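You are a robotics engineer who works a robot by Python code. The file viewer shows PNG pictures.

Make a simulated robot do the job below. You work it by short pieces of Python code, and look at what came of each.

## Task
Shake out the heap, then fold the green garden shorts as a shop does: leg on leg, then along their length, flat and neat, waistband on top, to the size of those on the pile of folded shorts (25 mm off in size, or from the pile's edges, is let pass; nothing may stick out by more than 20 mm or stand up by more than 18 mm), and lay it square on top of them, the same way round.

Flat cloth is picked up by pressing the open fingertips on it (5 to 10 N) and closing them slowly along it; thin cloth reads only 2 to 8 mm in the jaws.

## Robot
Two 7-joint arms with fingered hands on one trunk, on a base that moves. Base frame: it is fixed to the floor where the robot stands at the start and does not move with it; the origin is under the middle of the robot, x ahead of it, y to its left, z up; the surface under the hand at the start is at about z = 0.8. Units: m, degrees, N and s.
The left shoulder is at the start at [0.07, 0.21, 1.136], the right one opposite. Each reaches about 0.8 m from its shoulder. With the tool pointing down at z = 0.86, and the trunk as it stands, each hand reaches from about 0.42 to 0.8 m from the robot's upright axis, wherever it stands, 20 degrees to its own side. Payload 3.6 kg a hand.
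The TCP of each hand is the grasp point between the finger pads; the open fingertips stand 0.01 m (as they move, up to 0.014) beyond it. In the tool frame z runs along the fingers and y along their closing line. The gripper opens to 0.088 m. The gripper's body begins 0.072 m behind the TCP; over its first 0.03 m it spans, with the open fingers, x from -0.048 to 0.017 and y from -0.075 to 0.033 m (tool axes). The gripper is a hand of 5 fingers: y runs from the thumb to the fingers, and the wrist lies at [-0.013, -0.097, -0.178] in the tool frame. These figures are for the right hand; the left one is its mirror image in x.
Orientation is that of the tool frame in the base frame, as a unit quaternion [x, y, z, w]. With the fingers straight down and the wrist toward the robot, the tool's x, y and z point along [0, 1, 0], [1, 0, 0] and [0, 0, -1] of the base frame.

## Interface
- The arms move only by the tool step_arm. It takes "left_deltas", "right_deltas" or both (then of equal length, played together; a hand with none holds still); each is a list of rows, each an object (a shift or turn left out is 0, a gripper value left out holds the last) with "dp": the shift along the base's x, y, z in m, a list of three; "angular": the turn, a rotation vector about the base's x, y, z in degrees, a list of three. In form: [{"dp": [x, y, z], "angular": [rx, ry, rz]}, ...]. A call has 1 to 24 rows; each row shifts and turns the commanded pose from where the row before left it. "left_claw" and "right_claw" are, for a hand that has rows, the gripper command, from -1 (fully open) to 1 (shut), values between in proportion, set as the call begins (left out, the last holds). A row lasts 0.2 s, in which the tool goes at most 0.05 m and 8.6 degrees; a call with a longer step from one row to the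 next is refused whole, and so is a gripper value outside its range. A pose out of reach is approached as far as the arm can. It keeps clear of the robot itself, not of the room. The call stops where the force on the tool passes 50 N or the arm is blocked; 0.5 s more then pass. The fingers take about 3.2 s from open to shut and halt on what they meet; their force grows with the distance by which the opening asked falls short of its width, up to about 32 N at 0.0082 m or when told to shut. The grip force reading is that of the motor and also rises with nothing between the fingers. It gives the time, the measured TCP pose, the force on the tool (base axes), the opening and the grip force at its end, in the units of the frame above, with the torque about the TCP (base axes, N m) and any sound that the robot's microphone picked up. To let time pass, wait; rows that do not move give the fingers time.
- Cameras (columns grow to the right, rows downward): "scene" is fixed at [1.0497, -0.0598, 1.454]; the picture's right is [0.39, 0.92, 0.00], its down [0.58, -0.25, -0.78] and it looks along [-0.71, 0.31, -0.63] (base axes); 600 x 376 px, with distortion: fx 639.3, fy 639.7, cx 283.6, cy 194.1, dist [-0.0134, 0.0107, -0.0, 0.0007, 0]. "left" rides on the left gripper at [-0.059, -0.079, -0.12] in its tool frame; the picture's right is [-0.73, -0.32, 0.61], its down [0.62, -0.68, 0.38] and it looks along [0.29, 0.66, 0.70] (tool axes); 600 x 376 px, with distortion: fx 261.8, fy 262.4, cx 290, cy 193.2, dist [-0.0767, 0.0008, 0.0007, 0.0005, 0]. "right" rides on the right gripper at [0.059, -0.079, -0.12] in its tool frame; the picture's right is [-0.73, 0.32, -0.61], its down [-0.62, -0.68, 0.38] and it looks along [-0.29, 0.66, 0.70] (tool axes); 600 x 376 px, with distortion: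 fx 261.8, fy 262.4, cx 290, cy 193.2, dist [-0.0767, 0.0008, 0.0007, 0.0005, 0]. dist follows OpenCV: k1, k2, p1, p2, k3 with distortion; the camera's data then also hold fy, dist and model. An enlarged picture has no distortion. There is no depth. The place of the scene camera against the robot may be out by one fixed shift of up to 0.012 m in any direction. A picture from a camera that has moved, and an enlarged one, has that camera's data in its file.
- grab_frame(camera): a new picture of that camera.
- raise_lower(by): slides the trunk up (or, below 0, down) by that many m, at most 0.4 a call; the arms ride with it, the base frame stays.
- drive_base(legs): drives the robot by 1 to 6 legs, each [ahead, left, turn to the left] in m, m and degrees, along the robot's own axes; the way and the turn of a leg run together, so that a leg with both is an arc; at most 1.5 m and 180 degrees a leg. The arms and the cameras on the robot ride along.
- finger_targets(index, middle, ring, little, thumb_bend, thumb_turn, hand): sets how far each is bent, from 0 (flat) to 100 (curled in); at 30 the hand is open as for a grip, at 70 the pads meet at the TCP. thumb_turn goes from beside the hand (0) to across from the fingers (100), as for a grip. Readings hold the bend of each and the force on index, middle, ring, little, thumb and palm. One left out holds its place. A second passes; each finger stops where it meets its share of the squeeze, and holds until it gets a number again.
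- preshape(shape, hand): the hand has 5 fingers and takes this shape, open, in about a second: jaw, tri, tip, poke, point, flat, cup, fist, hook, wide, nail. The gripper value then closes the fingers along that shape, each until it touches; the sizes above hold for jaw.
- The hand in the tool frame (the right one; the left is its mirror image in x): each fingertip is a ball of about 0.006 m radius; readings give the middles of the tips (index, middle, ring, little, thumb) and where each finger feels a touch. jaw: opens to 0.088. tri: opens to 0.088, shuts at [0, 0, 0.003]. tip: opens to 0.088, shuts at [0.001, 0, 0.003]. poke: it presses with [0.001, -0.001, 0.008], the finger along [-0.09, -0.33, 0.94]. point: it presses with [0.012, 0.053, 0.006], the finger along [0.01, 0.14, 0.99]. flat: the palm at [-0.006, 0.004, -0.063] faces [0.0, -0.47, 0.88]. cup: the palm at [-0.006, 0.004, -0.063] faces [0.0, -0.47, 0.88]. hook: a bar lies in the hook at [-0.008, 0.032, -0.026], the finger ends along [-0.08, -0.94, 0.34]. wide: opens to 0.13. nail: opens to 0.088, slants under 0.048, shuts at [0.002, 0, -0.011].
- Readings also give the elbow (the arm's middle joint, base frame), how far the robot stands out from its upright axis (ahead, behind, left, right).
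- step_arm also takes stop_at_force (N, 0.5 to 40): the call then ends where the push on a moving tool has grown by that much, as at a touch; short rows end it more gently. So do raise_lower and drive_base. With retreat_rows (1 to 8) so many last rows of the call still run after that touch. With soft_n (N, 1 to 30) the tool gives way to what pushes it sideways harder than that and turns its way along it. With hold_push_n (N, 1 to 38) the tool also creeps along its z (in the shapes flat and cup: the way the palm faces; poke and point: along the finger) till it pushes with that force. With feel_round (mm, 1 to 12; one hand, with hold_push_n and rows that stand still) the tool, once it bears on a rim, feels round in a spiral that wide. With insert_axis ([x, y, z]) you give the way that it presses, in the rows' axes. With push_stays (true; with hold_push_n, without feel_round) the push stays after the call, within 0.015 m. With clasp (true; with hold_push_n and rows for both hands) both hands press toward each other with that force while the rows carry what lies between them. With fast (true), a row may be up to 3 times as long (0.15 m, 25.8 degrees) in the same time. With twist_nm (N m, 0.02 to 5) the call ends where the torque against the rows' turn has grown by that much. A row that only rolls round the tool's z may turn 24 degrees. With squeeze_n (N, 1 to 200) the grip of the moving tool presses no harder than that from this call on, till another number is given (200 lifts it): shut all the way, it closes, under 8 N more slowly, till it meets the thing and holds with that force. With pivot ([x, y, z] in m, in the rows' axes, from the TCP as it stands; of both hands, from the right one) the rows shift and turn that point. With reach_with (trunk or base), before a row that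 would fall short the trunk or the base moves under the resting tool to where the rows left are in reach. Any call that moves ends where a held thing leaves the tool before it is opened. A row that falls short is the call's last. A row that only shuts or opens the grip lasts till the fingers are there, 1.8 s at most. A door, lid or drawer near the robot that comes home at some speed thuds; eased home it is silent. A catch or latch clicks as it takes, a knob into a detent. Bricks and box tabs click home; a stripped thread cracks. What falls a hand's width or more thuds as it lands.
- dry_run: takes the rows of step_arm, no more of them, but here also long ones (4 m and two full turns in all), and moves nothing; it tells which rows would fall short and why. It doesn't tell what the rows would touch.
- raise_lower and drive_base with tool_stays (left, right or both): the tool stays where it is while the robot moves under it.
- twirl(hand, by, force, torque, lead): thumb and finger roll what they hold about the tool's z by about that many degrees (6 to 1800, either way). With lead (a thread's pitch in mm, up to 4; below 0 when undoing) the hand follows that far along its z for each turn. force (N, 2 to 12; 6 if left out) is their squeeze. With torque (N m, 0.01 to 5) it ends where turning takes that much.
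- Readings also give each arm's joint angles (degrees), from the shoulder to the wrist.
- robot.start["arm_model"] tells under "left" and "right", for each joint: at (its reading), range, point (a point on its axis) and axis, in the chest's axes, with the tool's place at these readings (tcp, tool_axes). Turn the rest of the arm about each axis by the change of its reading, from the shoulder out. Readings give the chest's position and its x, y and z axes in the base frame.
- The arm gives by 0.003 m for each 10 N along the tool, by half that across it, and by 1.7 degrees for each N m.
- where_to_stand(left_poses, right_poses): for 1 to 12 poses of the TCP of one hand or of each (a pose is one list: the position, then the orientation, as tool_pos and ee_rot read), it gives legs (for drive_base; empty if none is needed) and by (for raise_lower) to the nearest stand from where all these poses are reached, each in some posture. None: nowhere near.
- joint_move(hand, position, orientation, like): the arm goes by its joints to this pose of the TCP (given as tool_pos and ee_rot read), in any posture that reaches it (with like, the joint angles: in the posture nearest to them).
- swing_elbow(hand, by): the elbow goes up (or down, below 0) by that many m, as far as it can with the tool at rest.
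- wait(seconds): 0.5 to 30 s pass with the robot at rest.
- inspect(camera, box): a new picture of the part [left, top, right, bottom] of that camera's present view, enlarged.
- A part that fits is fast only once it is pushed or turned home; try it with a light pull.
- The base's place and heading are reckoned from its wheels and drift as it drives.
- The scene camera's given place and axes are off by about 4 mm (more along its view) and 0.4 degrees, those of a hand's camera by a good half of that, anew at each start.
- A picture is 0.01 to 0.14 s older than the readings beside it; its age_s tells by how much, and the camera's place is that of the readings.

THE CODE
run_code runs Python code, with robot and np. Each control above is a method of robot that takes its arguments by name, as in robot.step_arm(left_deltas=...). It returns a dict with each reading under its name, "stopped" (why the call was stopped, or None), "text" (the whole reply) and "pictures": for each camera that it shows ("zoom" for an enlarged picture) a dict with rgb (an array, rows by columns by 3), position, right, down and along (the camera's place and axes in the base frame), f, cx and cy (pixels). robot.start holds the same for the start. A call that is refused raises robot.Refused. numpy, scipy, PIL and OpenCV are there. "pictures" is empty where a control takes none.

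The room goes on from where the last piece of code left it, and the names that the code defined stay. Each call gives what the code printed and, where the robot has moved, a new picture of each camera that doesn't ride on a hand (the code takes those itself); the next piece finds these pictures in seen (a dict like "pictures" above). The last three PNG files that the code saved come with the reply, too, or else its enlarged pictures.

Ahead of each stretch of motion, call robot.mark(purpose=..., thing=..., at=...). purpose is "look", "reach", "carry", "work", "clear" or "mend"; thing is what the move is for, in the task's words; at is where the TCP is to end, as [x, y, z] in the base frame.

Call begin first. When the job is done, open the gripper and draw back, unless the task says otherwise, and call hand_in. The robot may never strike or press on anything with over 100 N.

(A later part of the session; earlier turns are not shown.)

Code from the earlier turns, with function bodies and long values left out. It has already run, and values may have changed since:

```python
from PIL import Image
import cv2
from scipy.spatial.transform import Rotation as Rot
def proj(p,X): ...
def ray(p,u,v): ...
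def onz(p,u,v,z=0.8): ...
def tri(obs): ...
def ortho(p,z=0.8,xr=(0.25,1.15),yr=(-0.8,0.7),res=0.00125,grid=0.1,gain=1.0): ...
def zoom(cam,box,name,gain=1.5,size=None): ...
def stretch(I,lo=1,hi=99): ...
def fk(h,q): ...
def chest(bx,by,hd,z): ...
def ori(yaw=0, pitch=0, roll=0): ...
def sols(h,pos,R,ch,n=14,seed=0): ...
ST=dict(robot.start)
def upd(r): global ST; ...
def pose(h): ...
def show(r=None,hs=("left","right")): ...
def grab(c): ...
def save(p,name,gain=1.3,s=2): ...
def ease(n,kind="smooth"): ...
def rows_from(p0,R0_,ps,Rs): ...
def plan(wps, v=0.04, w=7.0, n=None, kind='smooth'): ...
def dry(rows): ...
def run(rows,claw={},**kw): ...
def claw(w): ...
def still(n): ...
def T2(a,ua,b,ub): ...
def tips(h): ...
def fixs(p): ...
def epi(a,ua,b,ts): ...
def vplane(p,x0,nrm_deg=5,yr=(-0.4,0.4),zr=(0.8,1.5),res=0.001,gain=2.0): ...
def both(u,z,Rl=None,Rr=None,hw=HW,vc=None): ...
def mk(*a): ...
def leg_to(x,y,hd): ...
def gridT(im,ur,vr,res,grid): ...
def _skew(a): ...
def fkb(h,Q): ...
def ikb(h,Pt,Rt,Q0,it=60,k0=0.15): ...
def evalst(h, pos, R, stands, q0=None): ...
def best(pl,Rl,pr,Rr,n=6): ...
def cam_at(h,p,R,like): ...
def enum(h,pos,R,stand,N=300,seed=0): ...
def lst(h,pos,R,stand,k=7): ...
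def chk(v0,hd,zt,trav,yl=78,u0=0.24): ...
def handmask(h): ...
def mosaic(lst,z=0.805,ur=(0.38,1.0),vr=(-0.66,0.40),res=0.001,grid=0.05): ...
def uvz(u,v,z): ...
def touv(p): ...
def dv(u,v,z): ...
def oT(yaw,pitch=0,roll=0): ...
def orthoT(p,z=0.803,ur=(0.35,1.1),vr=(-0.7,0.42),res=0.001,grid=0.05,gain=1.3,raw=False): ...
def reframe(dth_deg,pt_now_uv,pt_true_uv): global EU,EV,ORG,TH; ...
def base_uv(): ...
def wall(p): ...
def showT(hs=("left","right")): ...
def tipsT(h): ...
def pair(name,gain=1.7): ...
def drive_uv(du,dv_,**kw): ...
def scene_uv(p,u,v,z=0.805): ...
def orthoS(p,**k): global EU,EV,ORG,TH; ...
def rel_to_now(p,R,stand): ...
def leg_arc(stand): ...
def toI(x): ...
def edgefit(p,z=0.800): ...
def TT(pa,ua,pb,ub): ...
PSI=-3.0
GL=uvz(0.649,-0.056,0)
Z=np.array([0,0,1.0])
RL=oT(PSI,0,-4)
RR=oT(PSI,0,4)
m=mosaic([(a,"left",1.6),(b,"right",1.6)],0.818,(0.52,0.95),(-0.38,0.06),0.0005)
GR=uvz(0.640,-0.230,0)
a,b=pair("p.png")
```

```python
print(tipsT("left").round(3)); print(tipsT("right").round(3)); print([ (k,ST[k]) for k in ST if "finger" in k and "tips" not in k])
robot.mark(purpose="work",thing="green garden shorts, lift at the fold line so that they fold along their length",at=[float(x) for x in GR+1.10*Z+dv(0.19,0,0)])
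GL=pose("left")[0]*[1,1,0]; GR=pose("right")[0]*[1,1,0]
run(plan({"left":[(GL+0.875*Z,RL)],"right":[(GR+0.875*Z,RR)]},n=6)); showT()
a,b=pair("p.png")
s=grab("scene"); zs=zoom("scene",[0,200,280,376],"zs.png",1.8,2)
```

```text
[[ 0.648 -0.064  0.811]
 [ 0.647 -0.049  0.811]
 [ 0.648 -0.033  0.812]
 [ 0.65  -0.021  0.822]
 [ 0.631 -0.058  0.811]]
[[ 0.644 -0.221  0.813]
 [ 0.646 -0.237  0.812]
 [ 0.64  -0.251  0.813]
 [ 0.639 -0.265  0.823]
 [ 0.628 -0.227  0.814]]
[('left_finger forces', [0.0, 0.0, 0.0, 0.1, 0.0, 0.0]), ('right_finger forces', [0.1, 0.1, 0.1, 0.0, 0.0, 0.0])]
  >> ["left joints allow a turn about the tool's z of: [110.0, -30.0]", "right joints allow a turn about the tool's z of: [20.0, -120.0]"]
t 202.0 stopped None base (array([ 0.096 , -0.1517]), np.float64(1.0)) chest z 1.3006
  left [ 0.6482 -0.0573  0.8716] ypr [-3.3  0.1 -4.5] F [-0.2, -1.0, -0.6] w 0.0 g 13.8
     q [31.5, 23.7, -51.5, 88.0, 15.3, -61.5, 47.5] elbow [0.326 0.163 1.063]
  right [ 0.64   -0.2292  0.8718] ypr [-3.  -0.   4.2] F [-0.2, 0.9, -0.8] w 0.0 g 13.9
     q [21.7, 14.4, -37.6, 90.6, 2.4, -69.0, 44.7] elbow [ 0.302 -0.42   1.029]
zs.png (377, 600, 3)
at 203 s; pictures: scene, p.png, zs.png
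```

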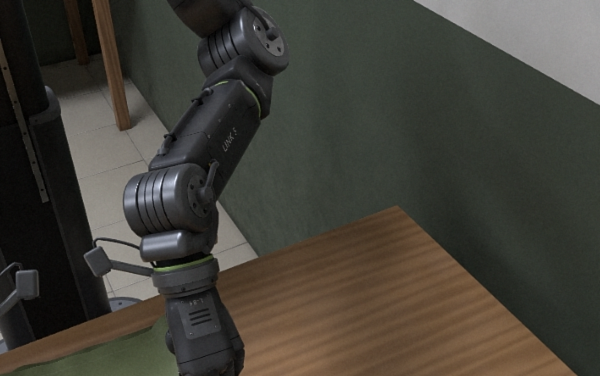

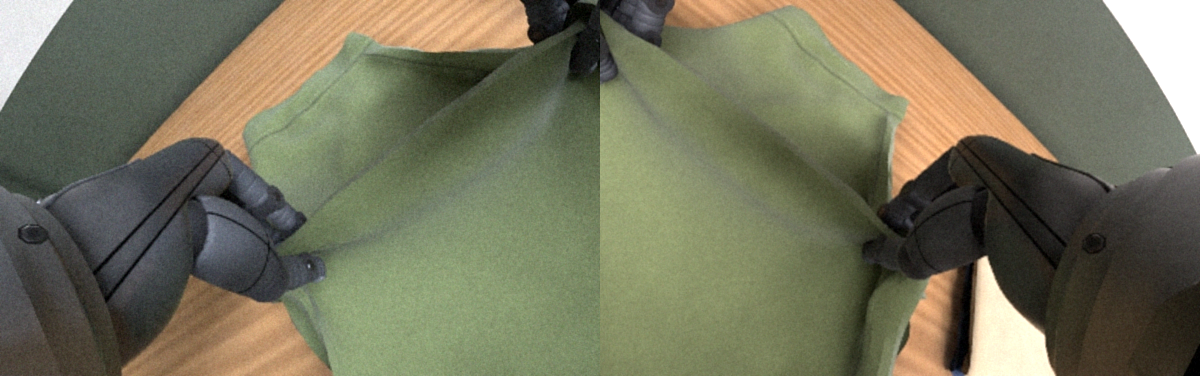

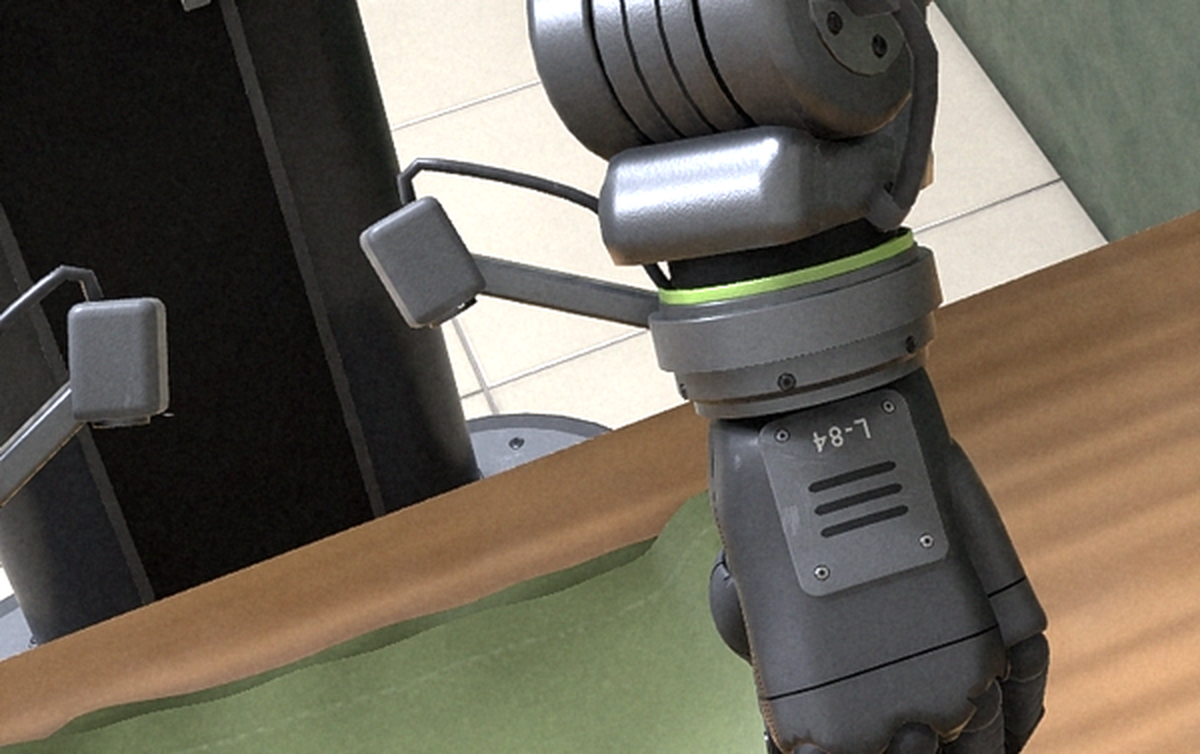

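```python
za=zoom("left",[200,0,600,250],"za.png",1.7,2); zb=zoom("right",[170,60,410,376],"zb.png",1.7,2)
m=mosaic([(a,"left",1.6),(b,"right",1.6)],0.812,(0.52,0.95),(-0.38,0.06),0.0005); toI(m).save("m.png")
```

```text
za.png (377, 600, 3)
zb.png (377, 600, 3)
at 205 s; pictures: za.png, zb.png, m.png
```

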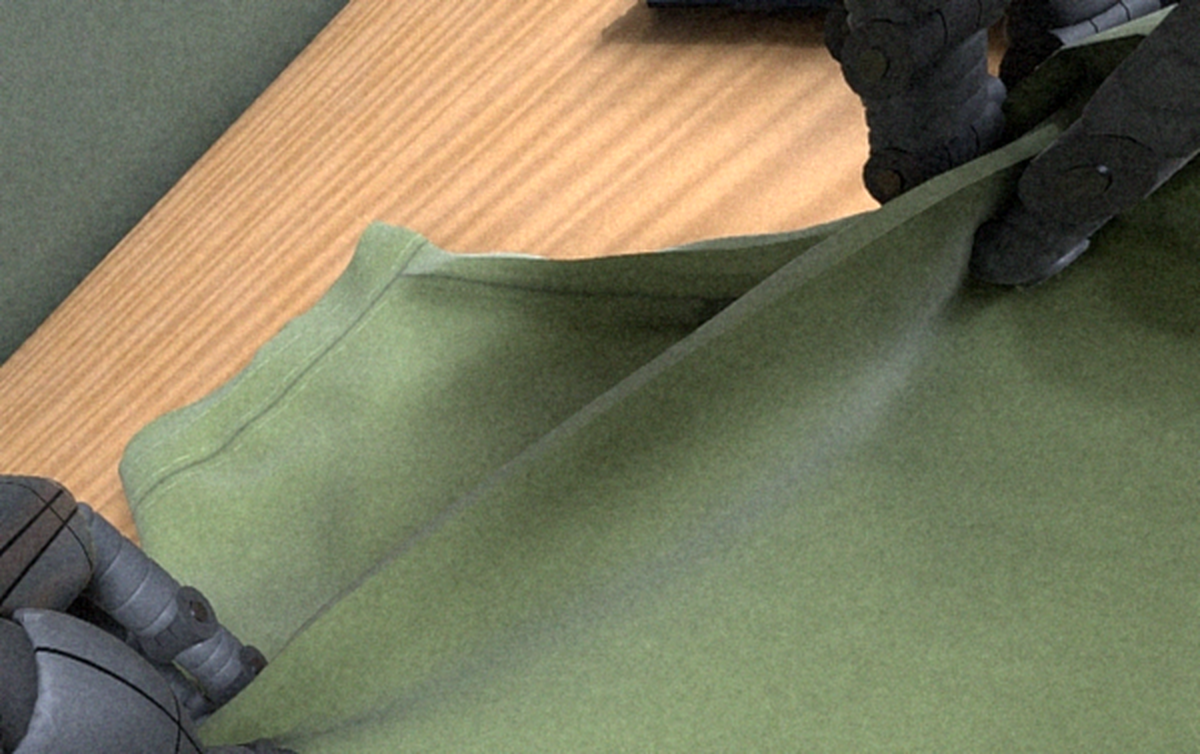

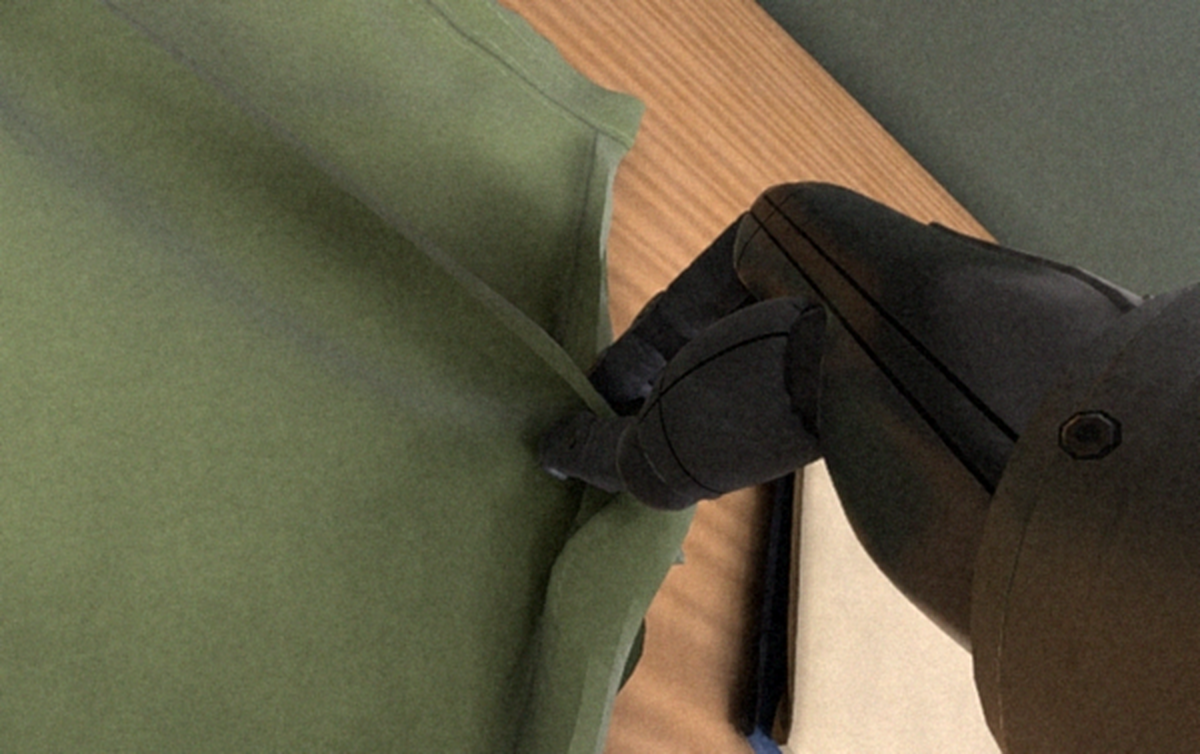

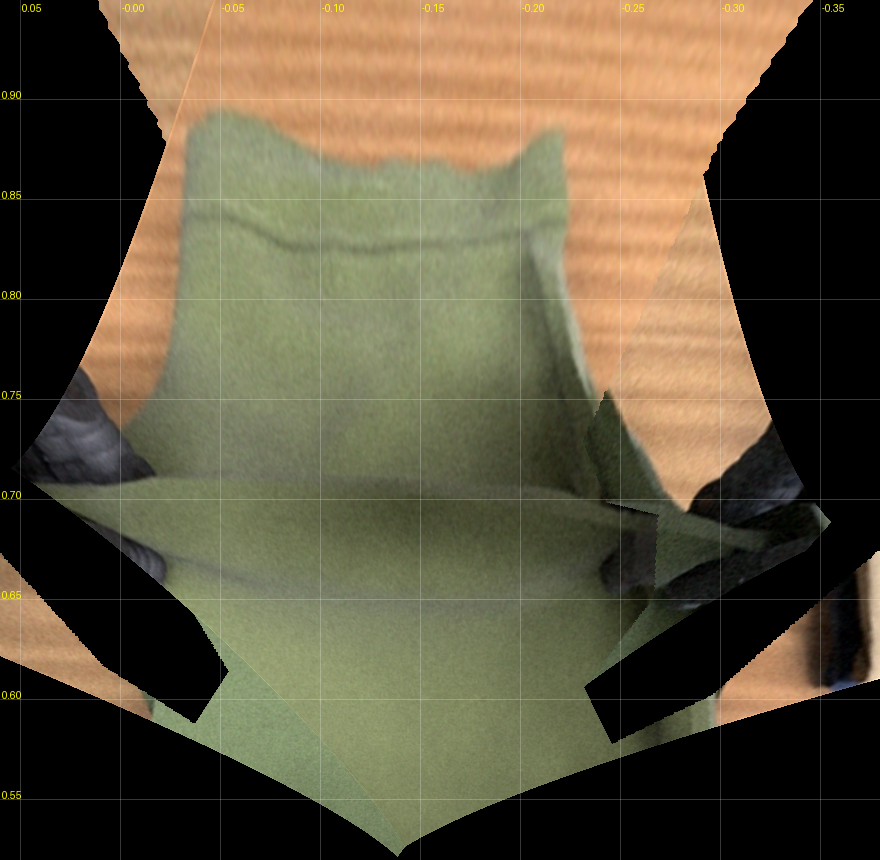

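```python
run(plan({"left":[(GL+0.99*Z+dv(0.02,0,0),oT(PSI,8,-4))],"right":[(GR+0.99*Z+dv(0.02,0,0),oT(PSI,8,4))]},n=8)); showT()
a,b=pair("p.png")
s=grab("scene"); zs=zoom("scene",[0,200,280,376],"zs.png",1.8,2)
```

```text
>> ["left joints allow a turn about the tool's z of: [130.0, -10.0]", "right joints allow a turn about the tool's z of: [0.0, -150.0]"]
t 207.1 stopped None base (array([ 0.096 , -0.1517]), np.float64(1.0)) chest z 1.3005
  left [ 0.6686 -0.0571  0.99  ] ypr [-2.9  7.8 -3.9] F [-0.1, -2.0, -0.9] w 0.0 g 13.9
     q [37.8, 26.5, -48.3, 102.1, 16.0, -73.1, 48.4] elbow [0.348 0.179 1.088]
  right [ 0.6601 -0.229   0.9894] ypr [-2.8  7.9  3.7] F [0.1, 1.2, -1.5] w 0.0 g 14.7
     q [29.0, 17.2, -37.9, 104.4, 3.2, -81.1, 45.4] elbow [ 0.334 -0.433  1.051]
zs.png (377, 600, 3)
at 208 s; pictures: scene, p.png, zs.png
```

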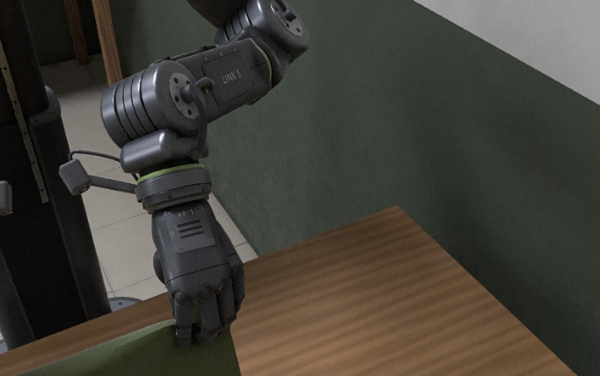

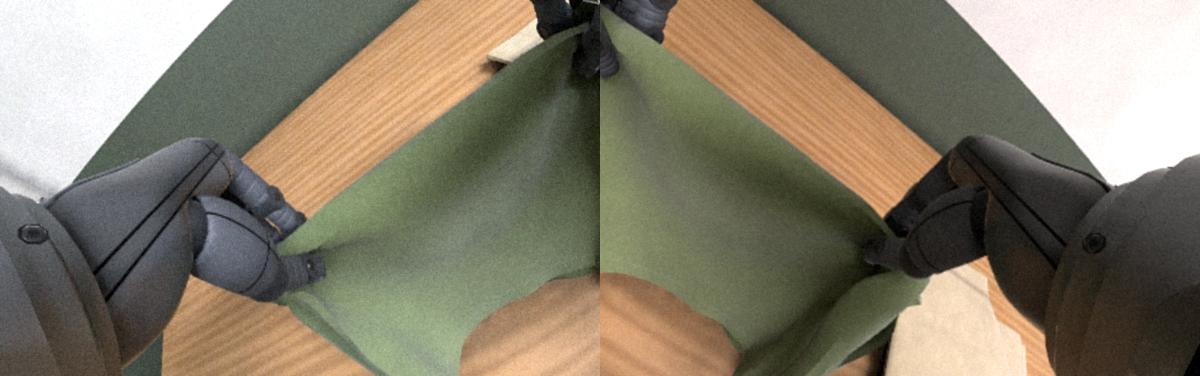

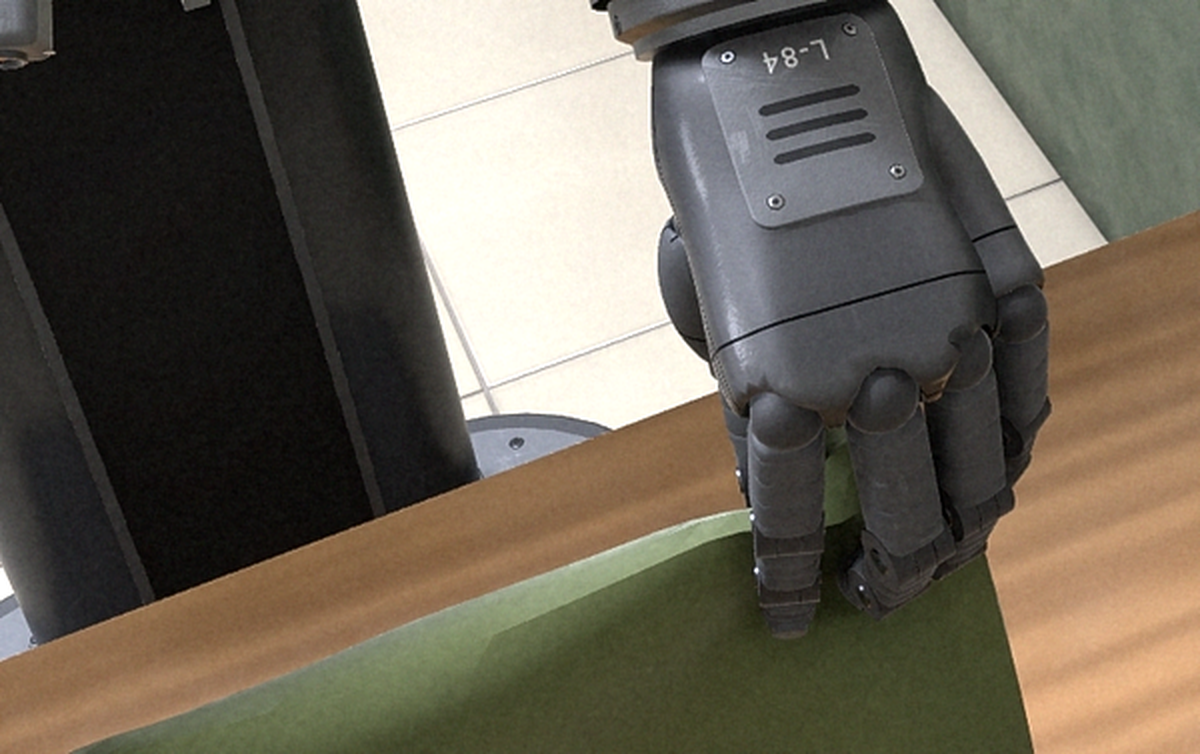

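```python
YP=-1.3
def hands(uc,vc,z,pitch,yaw=YP,half=0.0865,roll=4):
    t=np.array([-np.sin(np.radians(yaw)),np.cos(np.radians(yaw))])
    return {"left":(uvz(uc+half*t[0],vc+half*t[1],z),oT(yaw,pitch,-roll)),"right":(uvz(uc-half*t[0],vc-half*t[1],z),oT(yaw,pitch,roll))}
def path(lst,**k):
    H=[hands(*x) for x in lst]
    return plan({h:[x[h] for x in H] for h in ("left","right")},**k)
vc=-0.143
dry(path([(0.69,vc,1.11,12),(0.90,vc,1.085,25),(0.80,vc,0.995,30),(0.72,vc,0.925,35),(0.627,vc,0.853,40)],v=0.04))
rows=path([(0.69,vc,1.11,12)],n=8)
if dry(rows):
    run(rows); showT()
    s=grab("scene"); zs=zoom("scene",[0,130,390,376],"zs.png",1.8,2)
    robot.mark(purpose="carry",thing="green garden shorts, to the pile of folded shorts",at=[float(x) for x in uvz(0.627,-0.564,0.853)])
    r=upd(robot.drive_base(legs=[leg_arc((0.11,-0.487,0.5))])); print(r["stopped"]); showT()
    a,b=pair("p.png")
```

```text
dry: 22 rows: every row is in reach
dry: 8 rows: every row is in reach
  >> ["left joints allow a turn about the tool's z of: [120.0, -100.0]", "right joints allow a turn about the tool's z of: [100.0, -130.0]"]
t 209.8 stopped None base (array([ 0.096 , -0.1517]), np.float64(1.0)) chest z 1.2999
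  left [ 0.6927 -0.0571  1.1094] ypr [-1.1 12.1 -4.1] F [-0.5, -2.5, -1.2] w 0.0 g 13.6
     q [57.0, 30.3, -54.5, 105.9, 26.5, -81.3, 55.5] elbow [0.4   0.196 1.163]
  right [ 0.6886 -0.2295  1.1097] ypr [-1.4 11.8  4. ] F [0.1, 1.2, -1.9] w 0.0 g 14.1
     q [68.5, 34.4, -69.9, 107.3, 30.5, -80.8, 70.4] elbow [ 0.424 -0.509  1.211]
zs.png (377, 600, 3)
None
t 212.5 stopped None base (array([ 0.1069, -0.4907]), np.float64(1.4)) chest z 1.2999
  left [ 0.7051 -0.3935  1.1093] ypr [-1.2 12.3 -4.2] F [-0.6, -2.0, -0.4] w 0.0 g 14.1
     q [57.0, 30.4, -54.5, 105.8, 26.5, -81.2, 55.4] elbow [ 0.413 -0.141  1.163]
  right [ 0.7003 -0.5657  1.1105] ypr [-1.4 12.   3.9] F [0.3, 1.0, -1.5] w 0.0 g 14.2
     q [68.4, 34.3, -69.9, 107.4, 30.1, -80.8, 70.5] elbow [ 0.436 -0.847  1.211]
at 213 s; pictures: scene, zs.png, p.png
```

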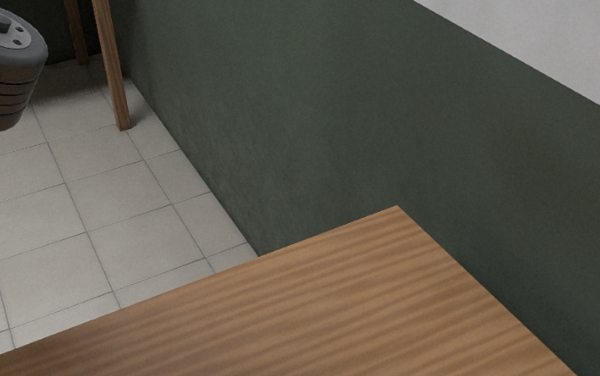

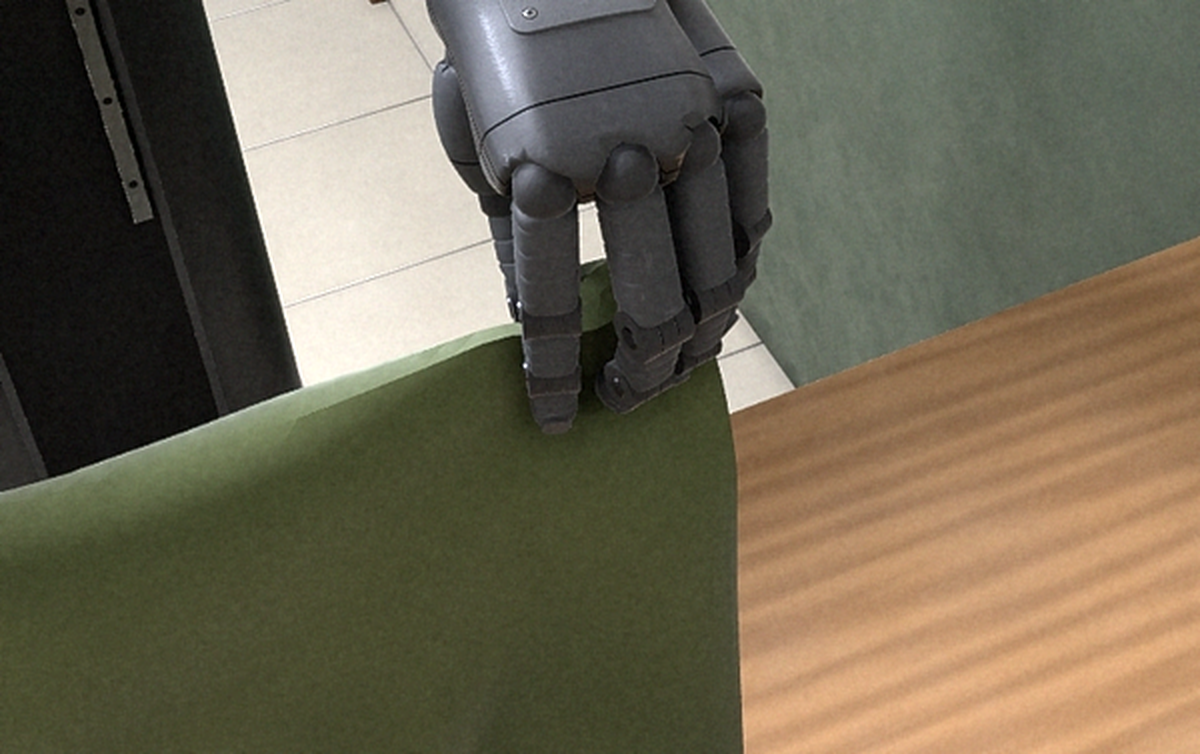

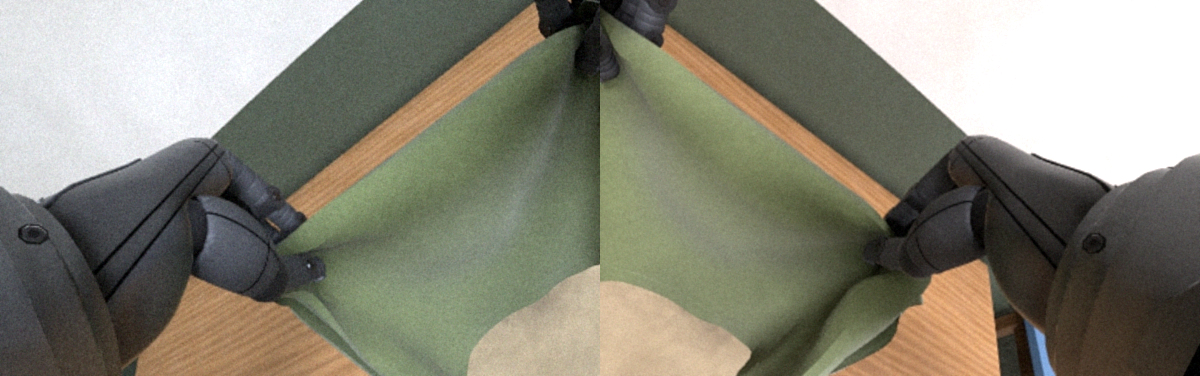

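```python
a,b=grab("left"),grab("right")
za=zoom("left",[250,150,600,376],"za.png",1.7,2); zb=zoom("right",[0,150,350,376],"zb.png",1.7,2)
ia=np.array(toI(orthoT(a,0.800,(0.45,1.3),(-1.25,0.45),res=0.0015,gain=1.5))); ib=np.array(toI(orthoT(b,0.800,(0.45,1.3),(-1.25,0.45),res=0.0015,gain=1.5)))
Image.fromarray(np.vstack([ia,ib])).save("m.png")
```

```text
za.png (377, 600, 3)
zb.png (377, 600, 3)
at 214 s; pictures: za.png, zb.png, m.png
```

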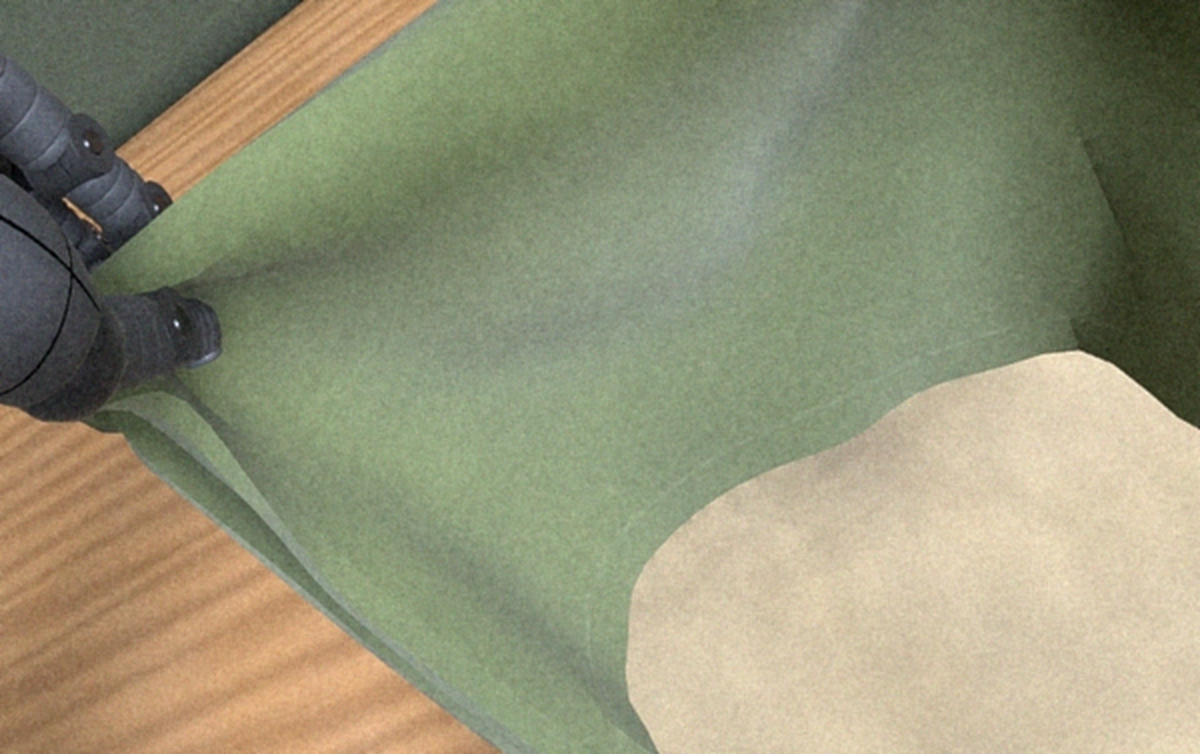

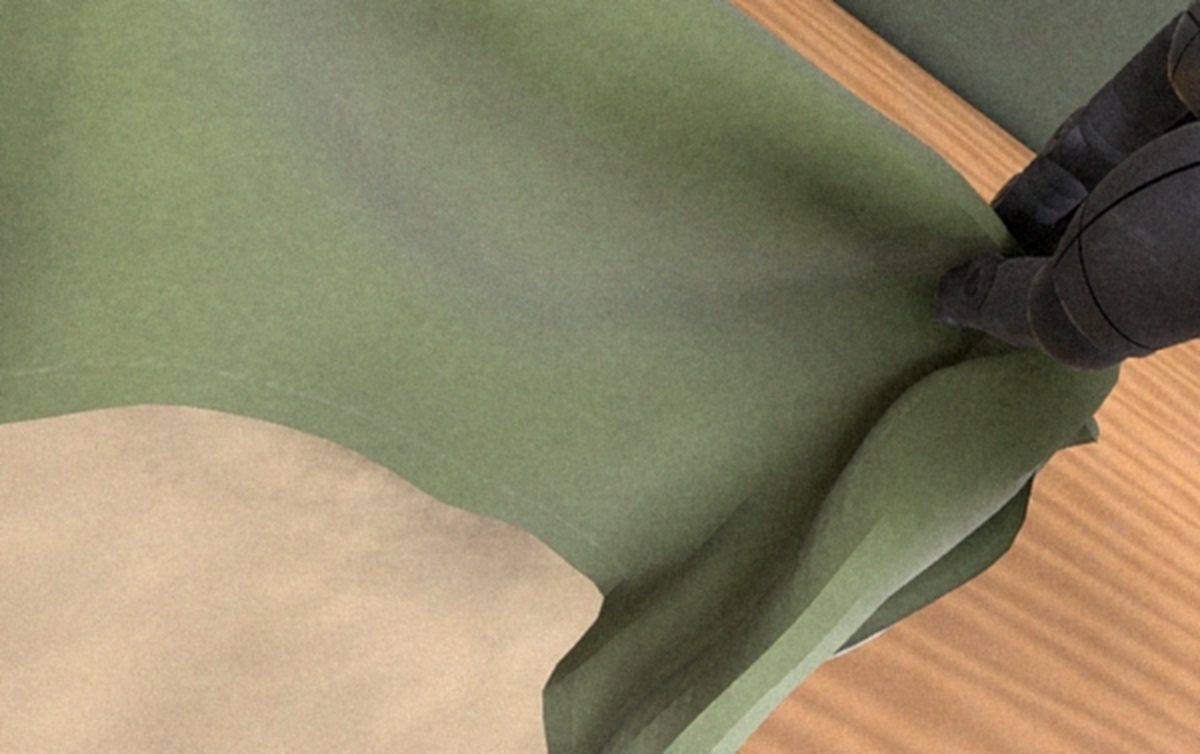

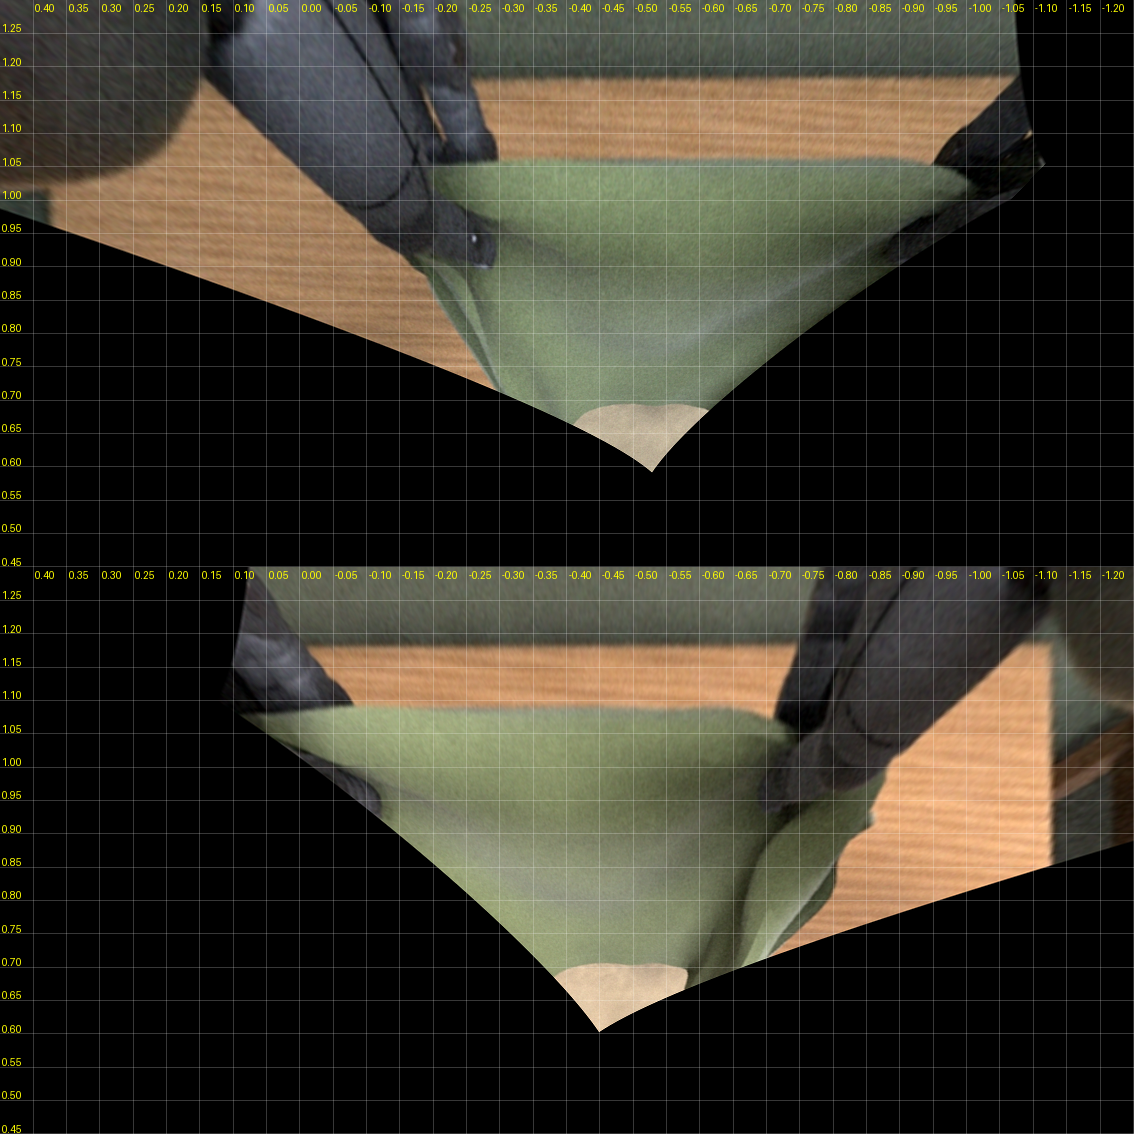

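```python
print(TT(za,(1075,350),zb,(604,597)))
hemL=[(655,752),(627,680),(630,600),(660,548),(720,497),(780,467),(850,440),(900,403),(960,378),(1020,360),(1075,350),(1110,362),(1150,395),(1198,428)]
hemR=[(0,423),(80,412),(160,404),(240,415),(320,438),(390,470),(445,502),(530,532),(570,565),(604,597),(595,625),(560,665),(542,695),(545,752)]
for z in (0.92,0.93):
    print(z,"L",np.array([touv(onz(za,x/2,y/2,z))[:2] for x,y in hemL]).round(3).tolist())
    print(z,"R",np.array([touv(onz(zb,x/2,y/2,z))[:2] for x,y in hemR]).round(3).tolist())
print("cams",touv(a["position"]),touv(b["position"]))
ia=np.array(toI(orthoT(za,0.925,(0.55,0.8),(-0.70,-0.30),res=0.0005,gain=1.7))); ib=np.array(toI(orthoT(zb,0.925,(0.55,0.8),(-0.70,-0.30),res=0.0005,gain=1.7)))
Image.fromarray(np.vstack([ia,ib])).save("m.png")
for nm,p in (("L",a),("R",b)):
    im=orthoT(p,0.8,(1.12,1.26),(-1.05,0.05),0.001,gain=1,raw=True).astype(float); rg=cv2.GaussianBlur(im[...,0]-im[...,1]*0.9,(0,0),2); pts=[]
    for c in range(10,im.shape[1]-10,20):
        col=rg[:,c-8:c+8].mean(1); lo=np.median(col[:30]); hi=np.median(col[-30:])
        if hi-lo>25: pts.append((0.05-c*0.001,1.26-np.argmax(col>(lo+hi)/2)*0.001))
    pts=np.array(pts); print(nm,len(pts),pts[[0,-1]].round(3).tolist(),np.polyfit(pts[:,0]+0.5,pts[:,1],1).round(4))
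```

```text
(array([ 0.6609, -0.5589,  0.9329]), [array([-7. , -6.1]), array([-4.4,  5.7])])
0.92 L [[0.624, -0.409], [0.639, -0.413], [0.654, -0.428], [0.662, -0.445], [0.666, -0.468], [0.666, -0.487], [0.665, -0.507], [0.667, -0.524], [0.666, -0.54], [0.663, -0.553], [0.66, -0.563], [0.655, -0.565], [0.646, -0.564], [0.637, -0.563]]
0.92 R [[0.65, -0.409], [0.658, -0.418], [0.666, -0.429], [0.671, -0.445], [0.674, -0.465], [0.674, -0.486], [0.673, -0.504], [0.675, -0.53], [0.671, -0.547], [0.667, -0.562], [0.66, -0.563], [0.648, -0.56], [0.64, -0.56], [0.63, -0.569]]
0.93 L [[0.623, -0.41], [0.638, -0.414], [0.652, -0.428], [0.66, -0.445], [0.664, -0.468], [0.664, -0.486], [0.662, -0.505], [0.665, -0.521], [0.664, -0.536], [0.661, -0.549], [0.658, -0.559], [0.653, -0.561], [0.644, -0.56], [0.636, -0.559]]
0.93 R [[0.648, -0.412], [0.656, -0.421], [0.664, -0.432], [0.669, -0.447], [0.672, -0.466], [0.672, -0.487], [0.67, -0.504], [0.672, -0.53], [0.669, -0.546], [0.665, -0.56], [0.658, -0.562], [0.646, -0.559], [0.639, -0.558], [0.629, -0.567]]
cams [ 0.6011 -0.4433  1.2144] [ 0.5979 -0.5146  1.2151]
L 38 [[-0.28, 1.181], [-1.02, 1.185]] [-0.0054  1.181 ]
R 34 [[-0.06, 1.18], [-0.72, 1.182]] [-0.0025  1.1807]
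at 214 s; pictures: m.png
```

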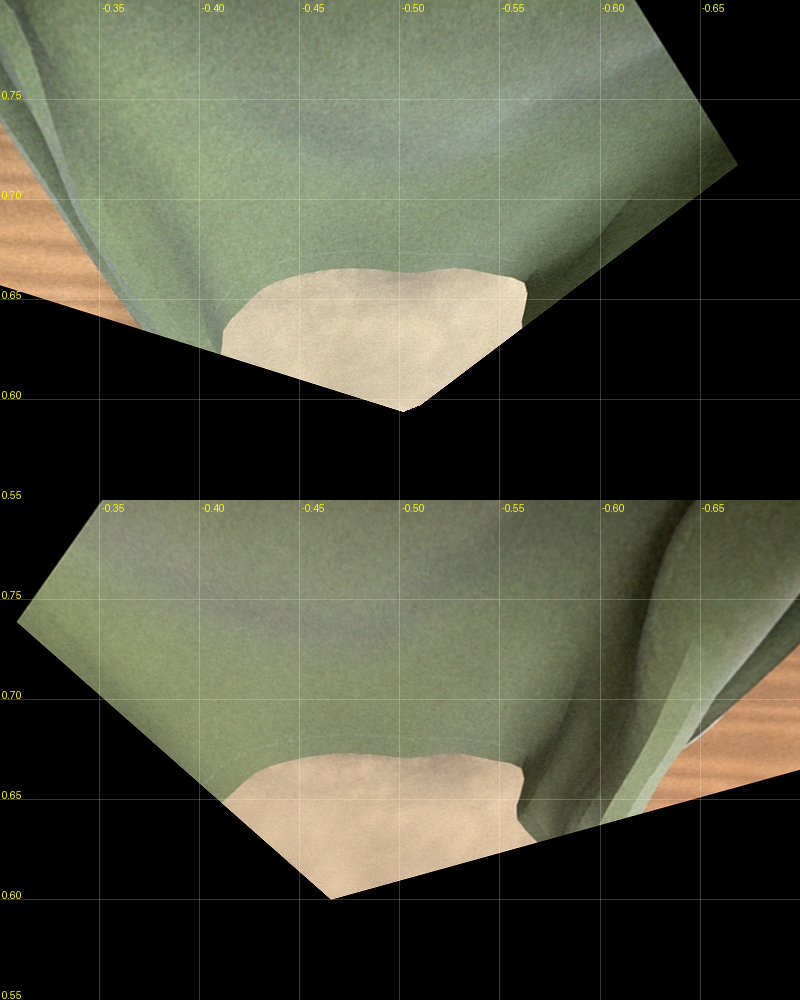

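```python
def hands(uc,vc,z,pitch,tw=0,yaw=YP,half=0.0865,roll=4):
    t=np.array([-np.sin(np.radians(yaw)),np.cos(np.radians(yaw))])
    Rz=lambda d: Rot.from_euler("z",d,degrees=True).as_matrix()
    return {"left":(uvz(uc+half*t[0],vc+half*t[1],z),oT(yaw,pitch,-roll)@Rz(tw)),"right":(uvz(uc-half*t[0],vc-half*t[1],z),oT(yaw,pitch,roll)@Rz(-tw))}
vc=-0.478
for u0,p0 in ((0.94,30),(0.96,35),(0.98,40),(1.0,45)):
    print(u0,p0); dry(path([(0.78,vc,1.11,14,15),(u0,vc,1.075,p0,15),(0.93,vc,1.0,p0,15),(0.85,vc,0.985,38,15),(0.78,vc,0.96,40,15),(0.70,vc,0.905,40,15),(0.625,vc,0.855,40,15)],v=0.04))
```

```text
0.94 30
dry: 20 rows: left hand would fall short: row 7, 8, 9 (row 7: the arm is stretched; short by 0.012 m and 1.0 degrees; another posture of the arm reaches the last pose; with reach_with the robot looks for a place from which the rows are in reach)
right hand would fall short: row 8, 9 (row 8: the arm is stretched; short by 0.018 m and 3.0 degrees; another posture of the arm reaches the last pose; with reach_with the robot looks for a place from which the rows are in reach)
0.96 35
dry: 20 rows: left hand would fall short: row 7, 8 (row 7: the arm is stretched; short by 0.022 m and 2.0 degrees; another posture of the arm reaches the last pose; with reach_with the robot looks for a place from which the rows are in reach)
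right hand would fall short: row 7, 8 (row 7: the arm is stretched; short by 0.011 m and 1.0 degrees; another posture of the arm reaches the last pose; with reach_with the robot looks for a place from which the rows are in reach)
0.98 40
dry: 22 rows: left hand would fall short: row 7, 8, 9 (row 7: the arm is stretched; short by 0.009 m and 1.0 degrees; another posture of the arm reaches the last pose; with reach_with the robot looks for a place from which the rows are in reach)
right hand would fall short: row 8, 9 (row 8: the arm is stretched; short by 0.032 m and 4.0 degrees; another posture of the arm reaches the last pose; with reach_with the robot looks for a place from which the rows are in reach)
1.0 45
dry: 23 rows: left hand would fall short: row 7, 8, 9 (row 7: the arm is stretched; short by 0.007 m and 1.0 degrees; another posture of the arm reaches the last pose; with reach_with the robot looks for a place from which the rows are in reach)
right hand would fall short: row 8, 9 (row 8: the arm is stretched; short by 0.034 m and 4.0 degrees; another posture of the arm reaches the last pose; with reach_with the robot looks for a place from which the rows are in reach)
at 214 s; pictures: scene
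```

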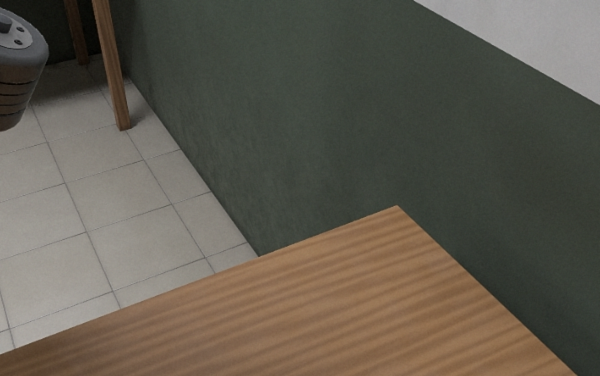

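```python
LAY=[(1.005,1.065,28),(0.93,1.0,32),(0.85,0.985,36),(0.78,0.96,40),(0.70,0.905,40),(0.625,0.855,40)]
for sh in (0.10,0.12):
    print(sh); dry(path([(u-sh,vc,z,p,15) for u,z,p in LAY]+[(0.58-sh,vc,0.90,40,15)],v=0.04))
```

```text
0.1
dry: 25 rows: every row is in reach
0.12
dry: 23 rows: every row is in reach
at 214 s; pictures: scene
```

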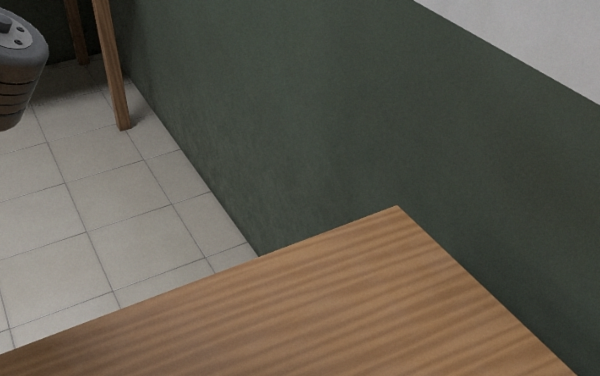

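```python
robot.mark(purpose="carry",thing="green garden shorts, onto the pile of folded shorts",at=[float(x) for x in uvz(0.625,-0.564,0.855)])
r=drive_uv(0.11,0.0); print(r["stopped"]); showT()
rows=path([(0.93,vc,1.10,12,15)],v=0.03)
if dry(rows):
    run(rows); showT()
    a,b=pair("p.png")
    za=zoom("left",[250,150,600,376],"za.png",1.7,2); zb=zoom("right",[0,150,350,376],"zb.png",1.7,2)
```

```text
None
t 216.4 stopped None base (array([ 0.218 , -0.4904]), np.float64(0.7)) chest z 1.2999
  left [ 0.8156 -0.395   1.1095] ypr [-1.1 12.3 -4.1] F [-0.4, -2.0, -0.8] w 0.0 g 14.1
     q [56.9, 30.4, -54.5, 105.9, 26.4, -81.2, 55.5] elbow [ 0.523 -0.142  1.163]
  right [ 0.8114 -0.5673  1.1105] ypr [-1.4 12.1  4. ] F [0.3, 1.3, -1.7] w 0.0 g 14.0
     q [68.4, 34.4, -69.9, 107.4, 30.1, -80.8, 70.5] elbow [ 0.548 -0.847  1.211]
dry: 6 rows: every row is in reach
  >> ["left joints allow a turn about the tool's z of: [50.0, -80.0]", "right joints allow a turn about the tool's z of: [80.0, -60.0]"]
t 218.3 stopped None base (array([ 0.218 , -0.4904]), np.float64(0.7)) chest z 1.3
  left [ 0.9329 -0.392   1.0997] ypr [-16.6  12.6  -0.5] F [-0.2, -3.4, -0.8] w 0.0 g 14.3
     q [68.1, 21.9, -58.8, 69.3, 43.6, -56.0, 25.0] elbow [ 0.561 -0.184  1.205]
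  right [ 0.9285 -0.5648  1.0998] ypr [13.8 12.5  0.7] F [-0.2, 2.7, -1.5] w 0.0 g 14.0
     q [75.4, 25.1, -73.6, 72.8, 44.8, -54.2, 40.9] elbow [ 0.576 -0.801  1.235]
za.png (377, 600, 3)
zb.png (377, 600, 3)
at 220 s; pictures: scene, p.png, za.png, zb.png
```

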